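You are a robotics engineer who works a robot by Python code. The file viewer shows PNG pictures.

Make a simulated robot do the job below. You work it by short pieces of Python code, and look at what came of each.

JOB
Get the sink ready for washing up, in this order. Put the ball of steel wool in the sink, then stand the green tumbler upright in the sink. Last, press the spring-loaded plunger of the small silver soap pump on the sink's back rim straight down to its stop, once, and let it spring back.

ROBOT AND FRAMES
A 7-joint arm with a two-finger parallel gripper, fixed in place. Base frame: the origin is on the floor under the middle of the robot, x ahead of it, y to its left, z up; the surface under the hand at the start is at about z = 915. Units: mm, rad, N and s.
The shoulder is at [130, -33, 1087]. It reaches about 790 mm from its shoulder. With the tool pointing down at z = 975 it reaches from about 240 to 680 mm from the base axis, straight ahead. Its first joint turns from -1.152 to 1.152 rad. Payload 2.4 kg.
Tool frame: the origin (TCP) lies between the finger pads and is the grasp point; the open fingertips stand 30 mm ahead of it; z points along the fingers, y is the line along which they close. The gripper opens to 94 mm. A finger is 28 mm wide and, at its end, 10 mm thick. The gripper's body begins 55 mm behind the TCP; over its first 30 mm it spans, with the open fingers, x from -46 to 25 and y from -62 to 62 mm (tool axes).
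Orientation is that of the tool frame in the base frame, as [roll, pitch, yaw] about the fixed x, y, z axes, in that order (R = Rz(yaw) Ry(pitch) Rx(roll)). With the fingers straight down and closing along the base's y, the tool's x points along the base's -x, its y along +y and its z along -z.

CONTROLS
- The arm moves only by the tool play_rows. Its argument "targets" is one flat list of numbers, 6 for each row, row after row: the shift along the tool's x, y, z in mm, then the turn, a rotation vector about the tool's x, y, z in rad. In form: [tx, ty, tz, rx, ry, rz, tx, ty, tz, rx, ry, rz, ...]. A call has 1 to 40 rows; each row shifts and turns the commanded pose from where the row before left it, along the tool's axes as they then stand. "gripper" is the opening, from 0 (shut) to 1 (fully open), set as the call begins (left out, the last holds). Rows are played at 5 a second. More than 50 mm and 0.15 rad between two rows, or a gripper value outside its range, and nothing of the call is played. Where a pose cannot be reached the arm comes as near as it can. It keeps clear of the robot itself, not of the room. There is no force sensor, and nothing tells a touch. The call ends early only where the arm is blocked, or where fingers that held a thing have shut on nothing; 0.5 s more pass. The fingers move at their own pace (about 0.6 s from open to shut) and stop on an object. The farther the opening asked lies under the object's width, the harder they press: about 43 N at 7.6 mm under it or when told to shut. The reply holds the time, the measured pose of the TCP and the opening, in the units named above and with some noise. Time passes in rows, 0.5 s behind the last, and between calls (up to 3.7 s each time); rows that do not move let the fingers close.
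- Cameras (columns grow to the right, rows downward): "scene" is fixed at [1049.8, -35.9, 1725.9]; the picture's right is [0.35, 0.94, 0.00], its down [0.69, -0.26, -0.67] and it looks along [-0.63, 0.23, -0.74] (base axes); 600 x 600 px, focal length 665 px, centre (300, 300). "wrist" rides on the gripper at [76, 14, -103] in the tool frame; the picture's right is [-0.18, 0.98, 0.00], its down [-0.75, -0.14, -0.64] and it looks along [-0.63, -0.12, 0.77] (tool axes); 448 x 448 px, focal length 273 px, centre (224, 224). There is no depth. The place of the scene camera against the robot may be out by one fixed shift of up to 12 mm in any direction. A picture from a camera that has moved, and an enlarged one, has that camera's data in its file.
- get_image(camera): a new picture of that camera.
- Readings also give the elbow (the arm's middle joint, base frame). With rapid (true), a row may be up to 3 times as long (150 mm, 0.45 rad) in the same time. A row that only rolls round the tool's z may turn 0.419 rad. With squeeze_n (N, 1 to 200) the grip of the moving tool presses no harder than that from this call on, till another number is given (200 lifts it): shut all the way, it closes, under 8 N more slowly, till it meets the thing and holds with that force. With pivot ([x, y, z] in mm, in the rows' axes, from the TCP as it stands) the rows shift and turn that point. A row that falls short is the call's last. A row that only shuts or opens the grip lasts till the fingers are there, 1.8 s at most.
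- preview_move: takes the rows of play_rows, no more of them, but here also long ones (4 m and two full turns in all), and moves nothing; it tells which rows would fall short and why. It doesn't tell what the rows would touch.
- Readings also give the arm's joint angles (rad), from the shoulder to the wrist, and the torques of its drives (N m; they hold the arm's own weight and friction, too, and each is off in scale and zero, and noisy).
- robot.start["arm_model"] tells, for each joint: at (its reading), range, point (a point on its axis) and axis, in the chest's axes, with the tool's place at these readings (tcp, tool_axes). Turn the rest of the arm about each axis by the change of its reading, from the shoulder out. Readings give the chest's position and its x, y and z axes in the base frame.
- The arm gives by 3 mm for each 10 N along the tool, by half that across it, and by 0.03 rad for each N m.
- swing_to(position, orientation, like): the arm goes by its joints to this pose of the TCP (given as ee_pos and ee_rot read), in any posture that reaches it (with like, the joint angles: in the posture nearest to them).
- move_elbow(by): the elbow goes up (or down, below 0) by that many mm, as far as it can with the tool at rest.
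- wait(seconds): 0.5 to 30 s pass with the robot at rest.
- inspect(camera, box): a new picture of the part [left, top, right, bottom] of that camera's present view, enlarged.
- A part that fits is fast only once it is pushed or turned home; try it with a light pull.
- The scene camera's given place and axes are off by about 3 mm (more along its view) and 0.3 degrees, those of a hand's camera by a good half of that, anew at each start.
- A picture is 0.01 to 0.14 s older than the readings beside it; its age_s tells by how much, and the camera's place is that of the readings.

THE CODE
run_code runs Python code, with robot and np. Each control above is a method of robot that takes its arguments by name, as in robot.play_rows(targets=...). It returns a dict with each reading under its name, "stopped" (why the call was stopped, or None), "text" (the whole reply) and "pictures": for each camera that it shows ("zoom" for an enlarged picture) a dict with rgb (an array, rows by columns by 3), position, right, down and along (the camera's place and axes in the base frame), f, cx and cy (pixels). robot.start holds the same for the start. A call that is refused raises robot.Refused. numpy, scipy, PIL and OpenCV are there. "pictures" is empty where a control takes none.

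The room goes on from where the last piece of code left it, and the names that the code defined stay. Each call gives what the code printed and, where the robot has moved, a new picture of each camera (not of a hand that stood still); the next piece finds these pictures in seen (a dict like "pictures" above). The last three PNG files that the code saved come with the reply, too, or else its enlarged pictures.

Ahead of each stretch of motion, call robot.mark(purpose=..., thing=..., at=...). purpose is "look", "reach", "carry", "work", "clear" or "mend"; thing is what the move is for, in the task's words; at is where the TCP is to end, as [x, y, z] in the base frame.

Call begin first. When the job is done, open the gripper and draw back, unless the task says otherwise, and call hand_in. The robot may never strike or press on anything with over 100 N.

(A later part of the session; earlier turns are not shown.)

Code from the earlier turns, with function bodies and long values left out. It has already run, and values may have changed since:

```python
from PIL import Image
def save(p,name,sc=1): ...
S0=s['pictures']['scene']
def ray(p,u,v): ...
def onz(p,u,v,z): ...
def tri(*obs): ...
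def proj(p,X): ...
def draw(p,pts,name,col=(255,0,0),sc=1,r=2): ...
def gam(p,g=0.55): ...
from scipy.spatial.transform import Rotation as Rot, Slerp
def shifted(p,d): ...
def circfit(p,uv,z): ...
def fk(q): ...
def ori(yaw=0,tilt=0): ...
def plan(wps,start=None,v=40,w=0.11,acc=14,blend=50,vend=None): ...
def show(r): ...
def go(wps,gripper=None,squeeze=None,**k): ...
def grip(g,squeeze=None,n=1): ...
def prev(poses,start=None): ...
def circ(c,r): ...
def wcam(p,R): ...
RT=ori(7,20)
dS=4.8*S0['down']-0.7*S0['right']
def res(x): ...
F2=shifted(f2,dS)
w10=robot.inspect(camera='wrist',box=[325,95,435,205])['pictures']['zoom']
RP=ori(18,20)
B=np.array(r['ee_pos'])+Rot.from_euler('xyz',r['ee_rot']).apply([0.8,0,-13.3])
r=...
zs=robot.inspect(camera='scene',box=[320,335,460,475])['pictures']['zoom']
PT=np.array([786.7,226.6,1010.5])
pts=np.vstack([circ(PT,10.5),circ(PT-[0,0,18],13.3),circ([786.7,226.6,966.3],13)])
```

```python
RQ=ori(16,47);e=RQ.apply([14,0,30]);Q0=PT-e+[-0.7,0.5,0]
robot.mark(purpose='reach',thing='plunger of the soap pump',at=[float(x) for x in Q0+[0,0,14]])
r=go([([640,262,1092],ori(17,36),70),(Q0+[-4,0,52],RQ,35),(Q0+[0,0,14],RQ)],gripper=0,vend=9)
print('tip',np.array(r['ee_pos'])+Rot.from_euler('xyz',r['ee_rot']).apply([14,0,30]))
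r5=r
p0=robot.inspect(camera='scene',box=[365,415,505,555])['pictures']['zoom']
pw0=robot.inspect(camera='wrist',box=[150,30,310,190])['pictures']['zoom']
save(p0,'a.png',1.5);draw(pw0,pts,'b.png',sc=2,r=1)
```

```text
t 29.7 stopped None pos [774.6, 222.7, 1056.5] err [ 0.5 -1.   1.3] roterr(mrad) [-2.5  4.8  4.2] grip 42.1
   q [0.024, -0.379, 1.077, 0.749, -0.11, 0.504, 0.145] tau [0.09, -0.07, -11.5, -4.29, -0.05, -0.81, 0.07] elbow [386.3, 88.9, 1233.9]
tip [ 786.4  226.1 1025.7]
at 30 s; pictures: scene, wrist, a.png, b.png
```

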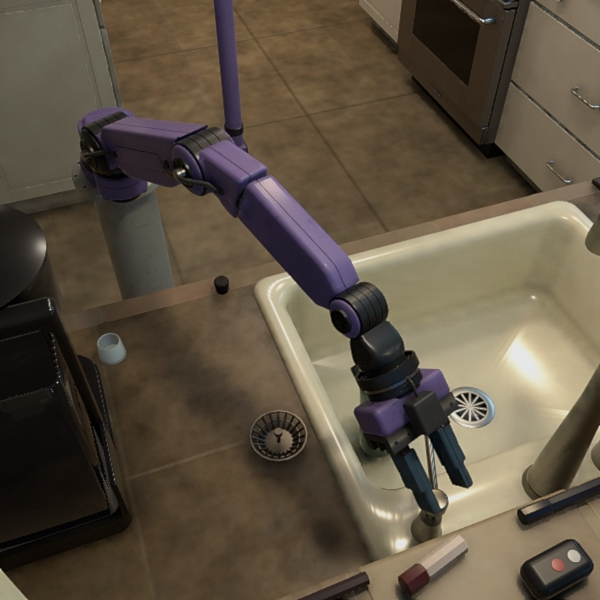

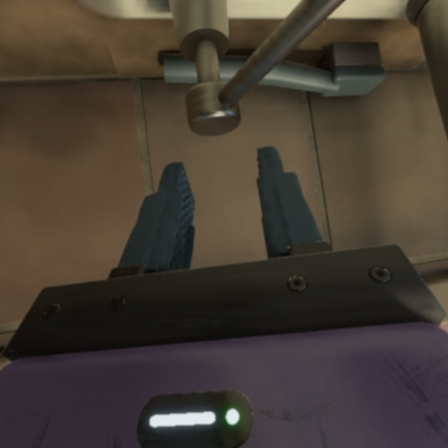

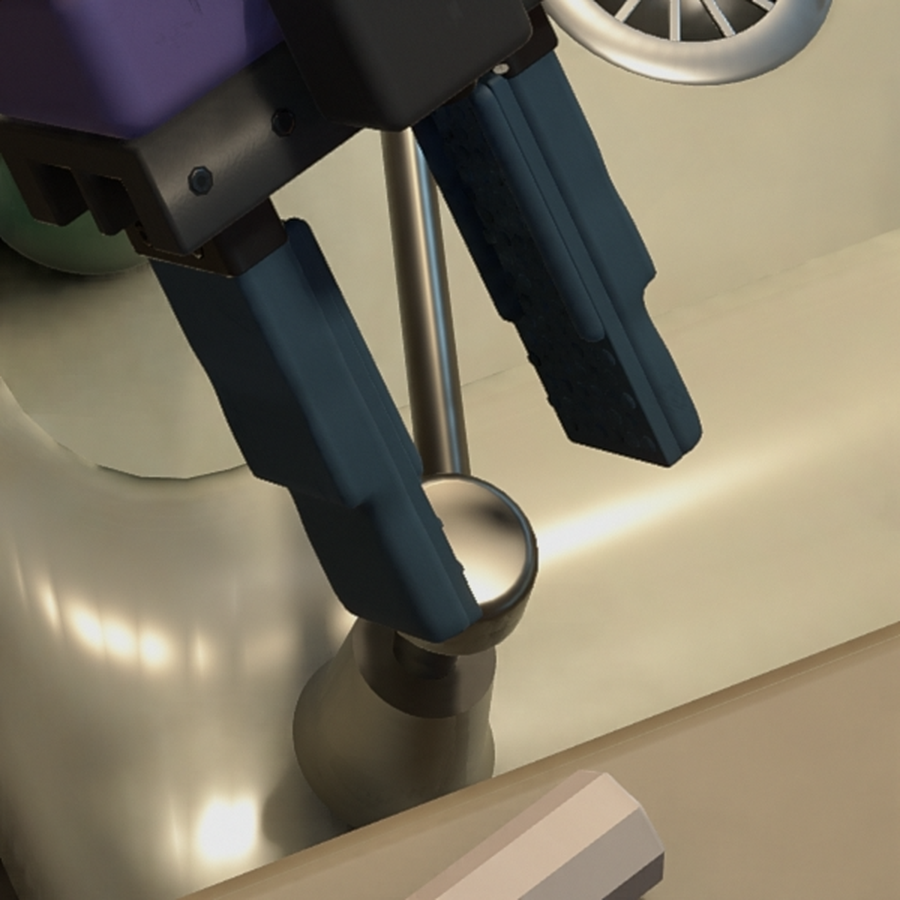

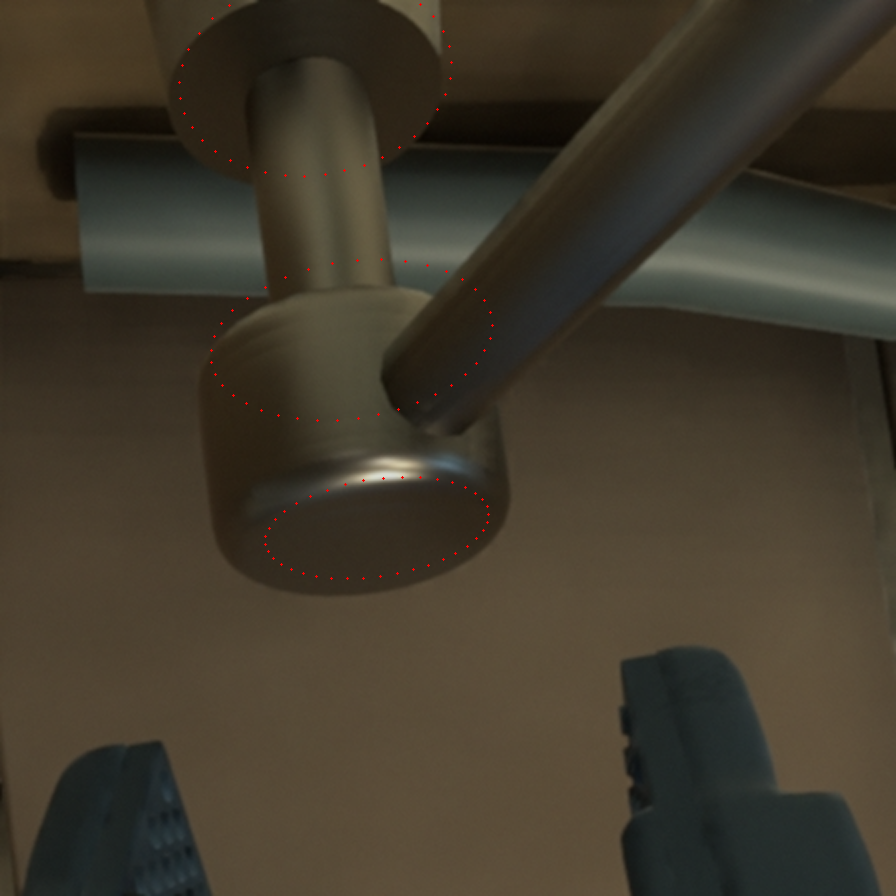

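```python
r=grip(0,squeeze=200)
def tip(r): return np.array(r['ee_pos'])+Rot.from_euler('xyz',r['ee_rot']).apply([14,0,30])
def pv():
    print('tip',tip(r),'travel',PT[2]-tip(r)[2])
    a=robot.inspect(camera='scene',box=[365,415,505,555])['pictures']['zoom']
    b=robot.inspect(camera='wrist',box=[150,40,310,200])['pictures']['zoom']
    save(a,'a.png',1.5);draw(gam(b,.7),pts,'b.png',sc=2,r=1);return a,b
if r['gripper_width']<4:
    robot.mark(purpose='work',thing='plunger of the soap pump',at=[float(x) for x in Q0+[0,0,-24]])
    Q0=Q0+[0,-0.4,0]
    r=go([(Q0+[0,0,-24],RQ)],v=6,acc=5,vend=4)
    p1,pw1=pv()
```

```text
t 31.9 stopped None pos [774.7, 222.8, 1056.5] err [ 0.6 -0.9  1.3] roterr(mrad) [-2.5  4.8  4.2] grip 0.0
   q [0.024, -0.379, 1.077, 0.749, -0.11, 0.504, 0.145] tau [0.09, 0.24, -11.86, -4.2, -0.1, -0.81, 0.07] elbow [386.3, 88.9, 1233.9]
t 33.8 stopped None pos [775.2, 223.0, 1026.1] err [ 1.1 -0.3  8.9] roterr(mrad) [ 2.3 -9.4  2.9] grip 0.0
   q [0.035, -0.391, 1.11, 0.805, -0.136, 0.401, 0.175] tau [0.44, 0.59, -4.37, 0.09, -0.07, 0.51, 0.1] elbow [387.1, 90.4, 1226.1]
tip [787.4 226.5 995.5] travel 14.97730844204466
at 34 s; pictures: scene, wrist, a.png, b.png
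```

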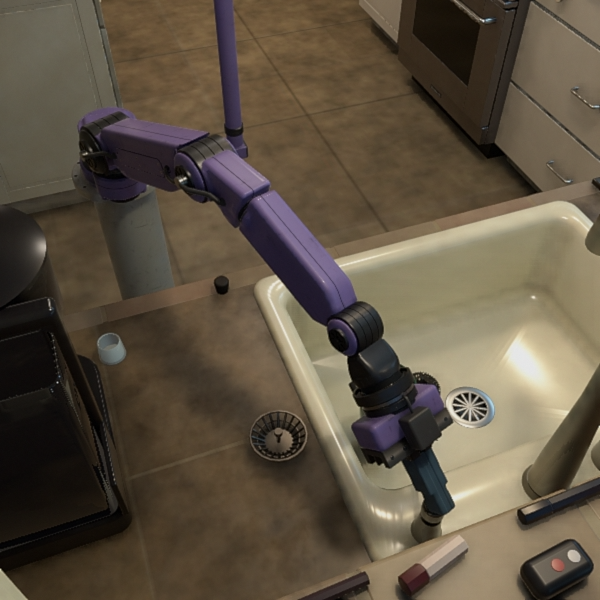

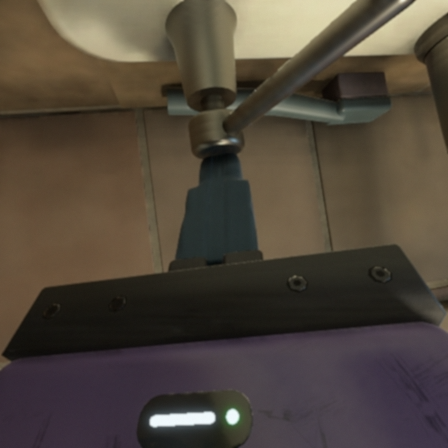

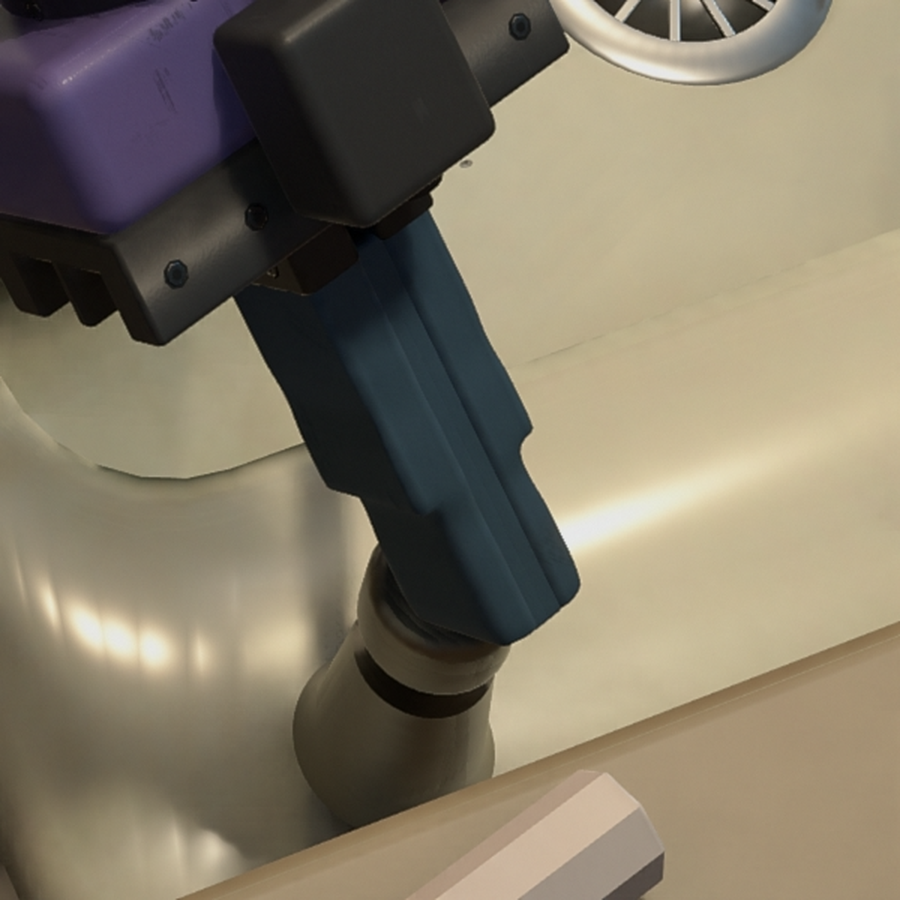

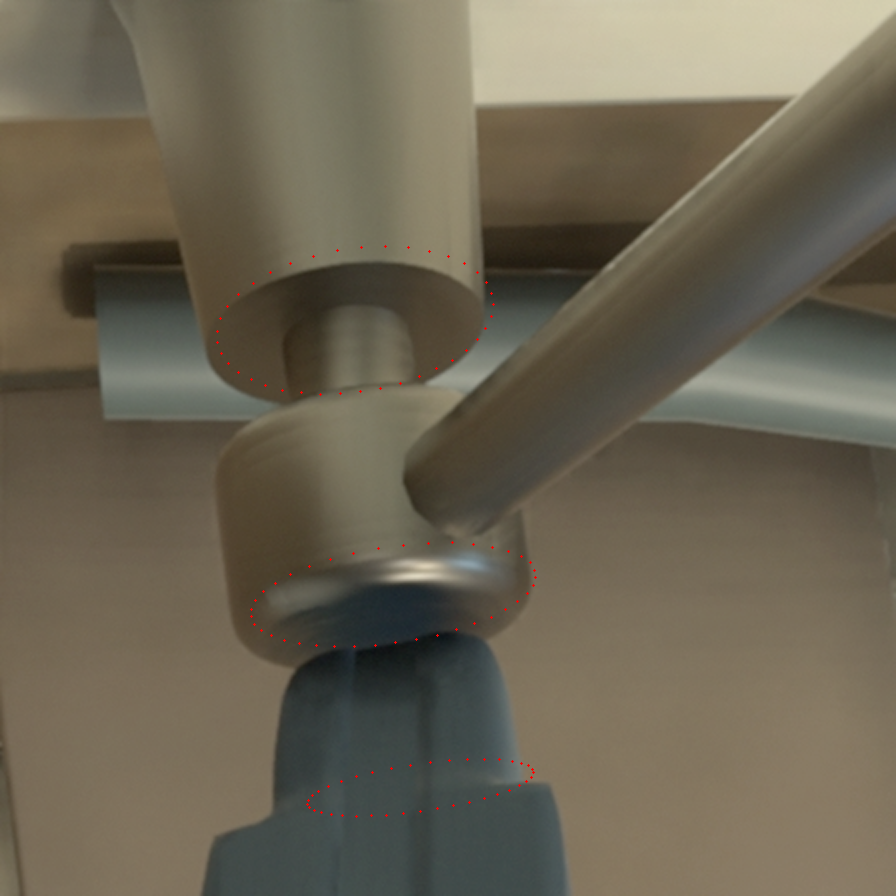

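```python
def force(r,ref):
    q=r['joint angles'];_,Pj,A=fk(q);t=tip(r)
    J=np.array([np.cross(A[i],(t-Pj[i])/1000) for i in range(7)])
    return np.linalg.lstsq(J,np.array(r['joint torques'])-np.array(ref['joint torques']),rcond=None)[0]
print('F',force(r,r5))
robot.mark(purpose='work',thing='plunger of the soap pump',at=[float(x) for x in Q0+[0,0,-31]])
r=go([(Q0+[0,0,-31],RQ)],v=4,acc=5,vend=4)
print('F',force(r,r5))
p2,pw2=pv()
```

```text
F [  1.4  -0.2 -10.6]
t 34.9 stopped None pos [774.9, 222.9, 1025.9] err [ 0.8 -0.4 15.7] roterr(mrad) [  5.4 -17.9   3.6] grip 0.0
   q [0.038, -0.394, 1.108, 0.815, -0.143, 0.386, 0.182] tau [0.79, 0.13, 1.42, 3.15, -0.02, 1.28, 0.14] elbow [387.1, 90.4, 1226.1]
F [  4.1   0.6 -19.4]
tip [787.3 226.5 995.4] travel 15.06186637911469
at 35 s; pictures: scene, wrist, a.png, b.png
```

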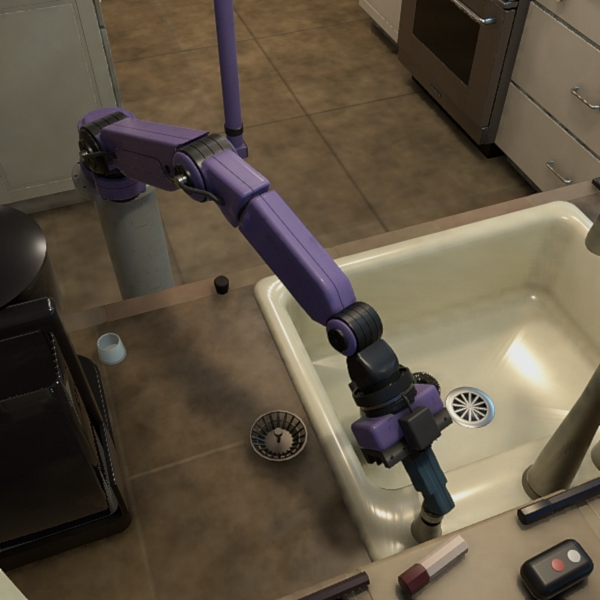

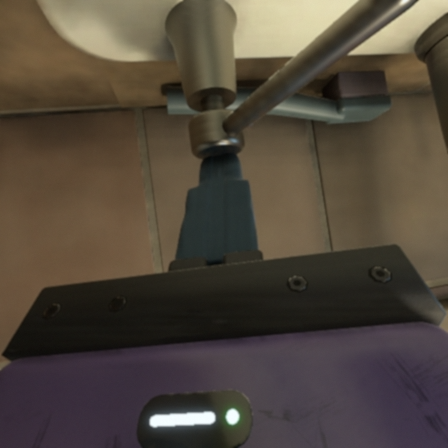

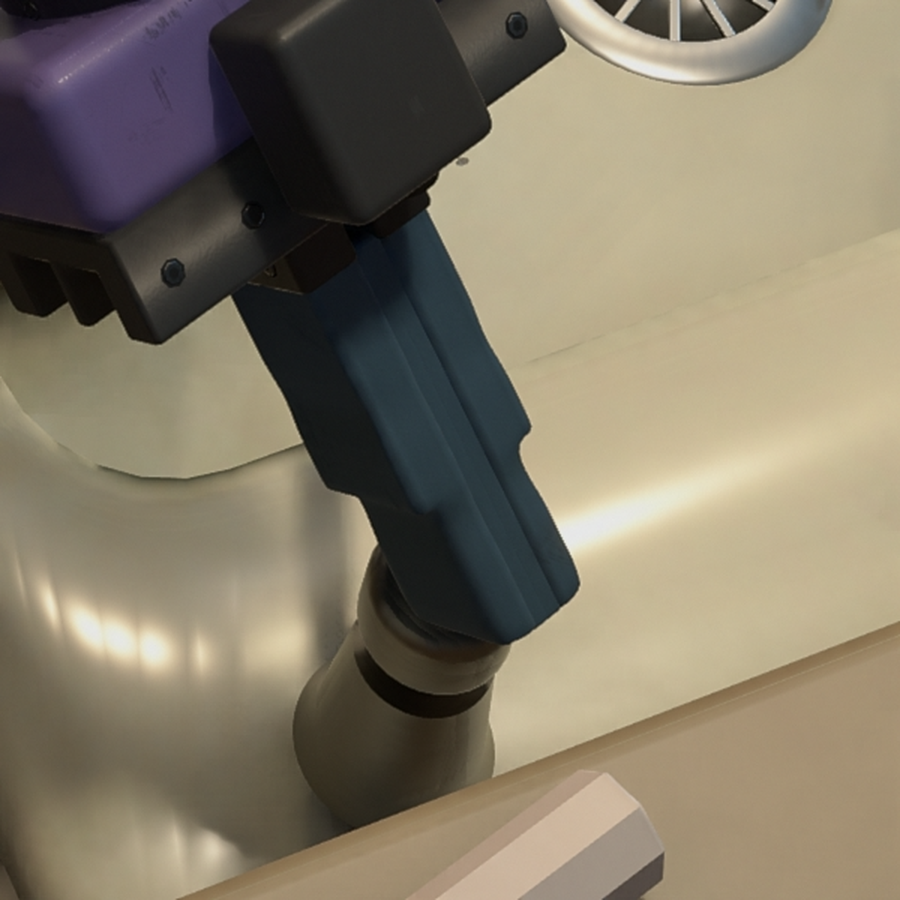

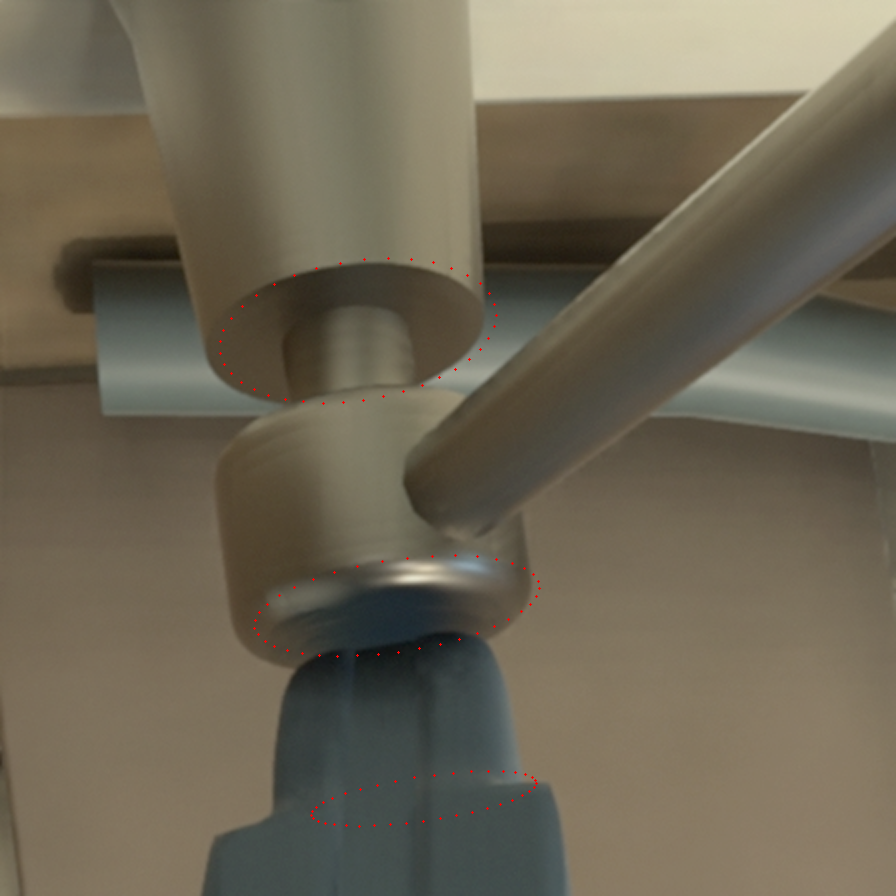

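```python
robot.mark(purpose='clear',thing='plunger of the soap pump',at=[620,178,1160])
r=go([(Q0+[0,0,35],RQ)],v=18,acc=10)
r=go([([620,178,1160],ori(16,30))],gripper=1)
a=robot.inspect(camera='scene',box=[380,465,480,565])['pictures']['zoom']
draw(shifted(a,dS),pts,'a.png',sc=1.5,r=1)
b=robot.inspect(camera='scene',box=[320,335,460,475])['pictures']['zoom']
draw(shifted(b,dS),np.vstack([circ(B,42.3),circ(B-[0,0,167.6],31)]),'b.png',sc=1.5,r=1)
c=robot.get_image(camera='scene')['pictures']['scene']
Image.fromarray(np.hstack([S0['rgb'],c['rgb']]).astype(np.uint8)).save('c.png')
```

```text
t 36.6 stopped None pos [774.5, 221.5, 1077.4] err [ 0.4 -1.8  1.2] roterr(mrad) [-2.1  5.9  2.9] grip 0.0
   q [0.04, -0.396, 1.061, 0.707, -0.101, 0.562, 0.136] tau [-0.34, 0.16, -12.17, -4.44, -0.1, -0.73, 0.12] elbow [384.7, 91.4, 1238.3]
t 38.4 stopped None pos [619.9, 176.5, 1161.8] err [-0.1 -1.5  1.8] roterr(mrad) [2.  1.2 1.6] grip 93.9
   q [0.175, -0.588, 0.494, 1.29, -0.087, 0.84, 0.175] tau [-0.3, 0.52, -8.42, -4.19, -0.14, -0.51, 0.11] elbow [278.9, 42.7, 1363.0]
at 38 s; pictures: scene, wrist, a.png, b.png, c.png
```

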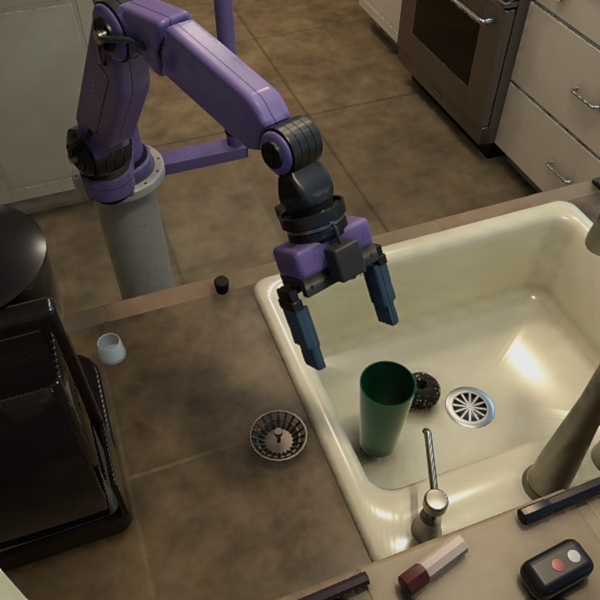

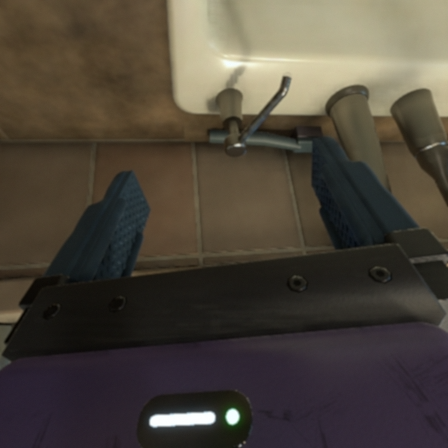

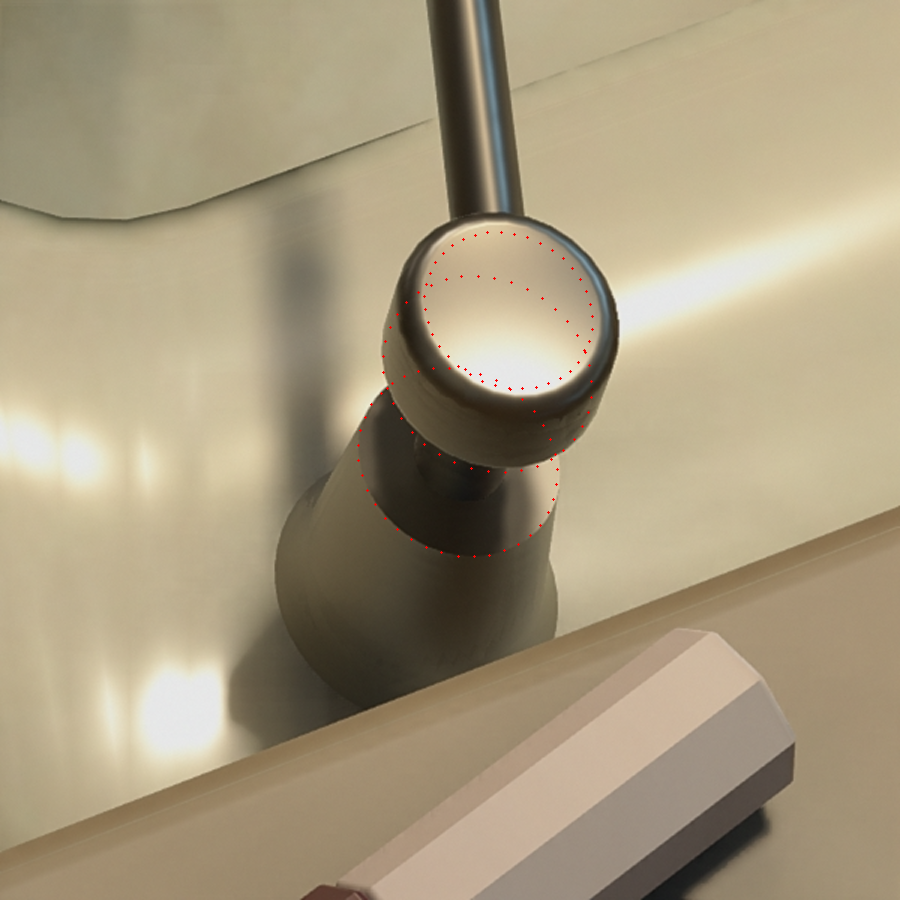

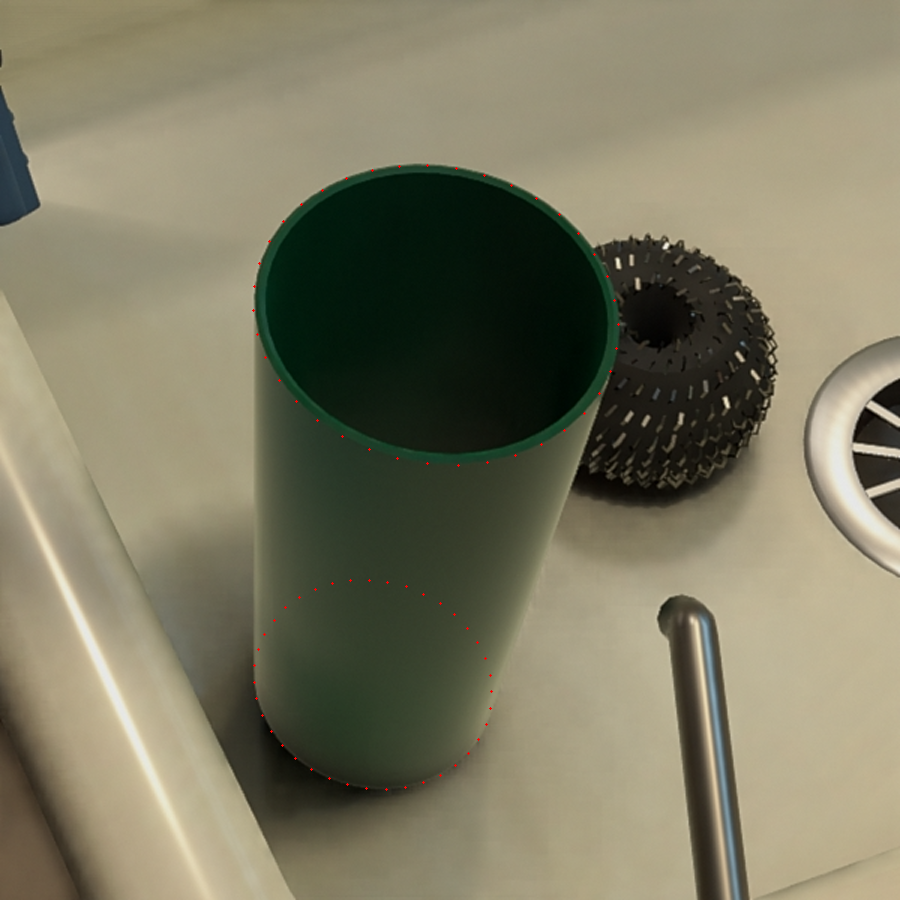

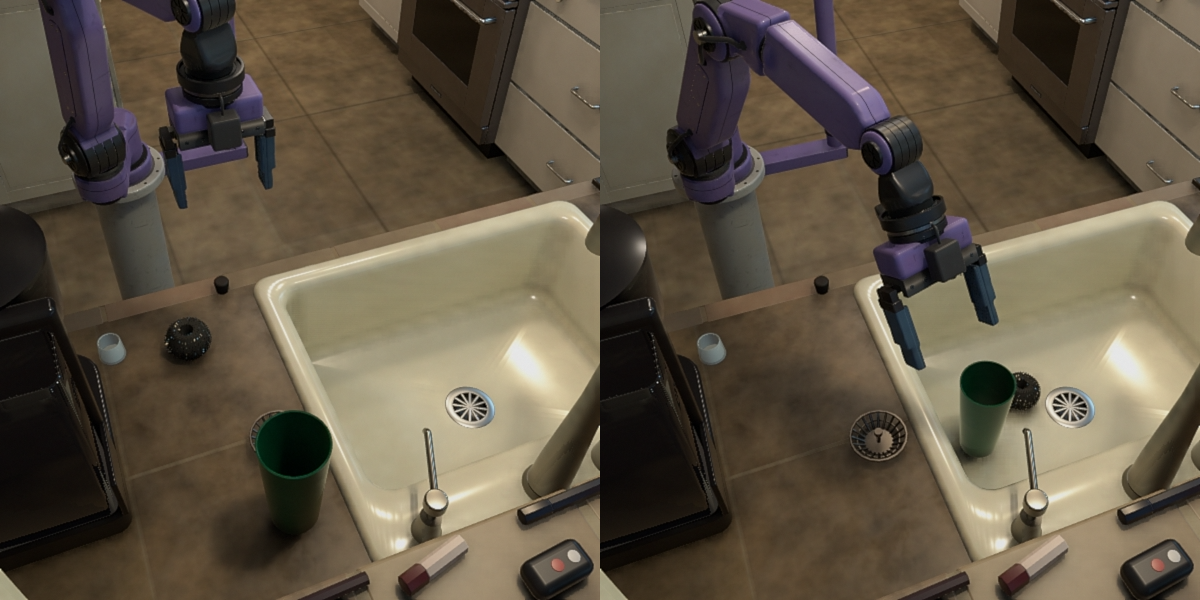

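Request:
hand_in()

```text
Handed in.
```

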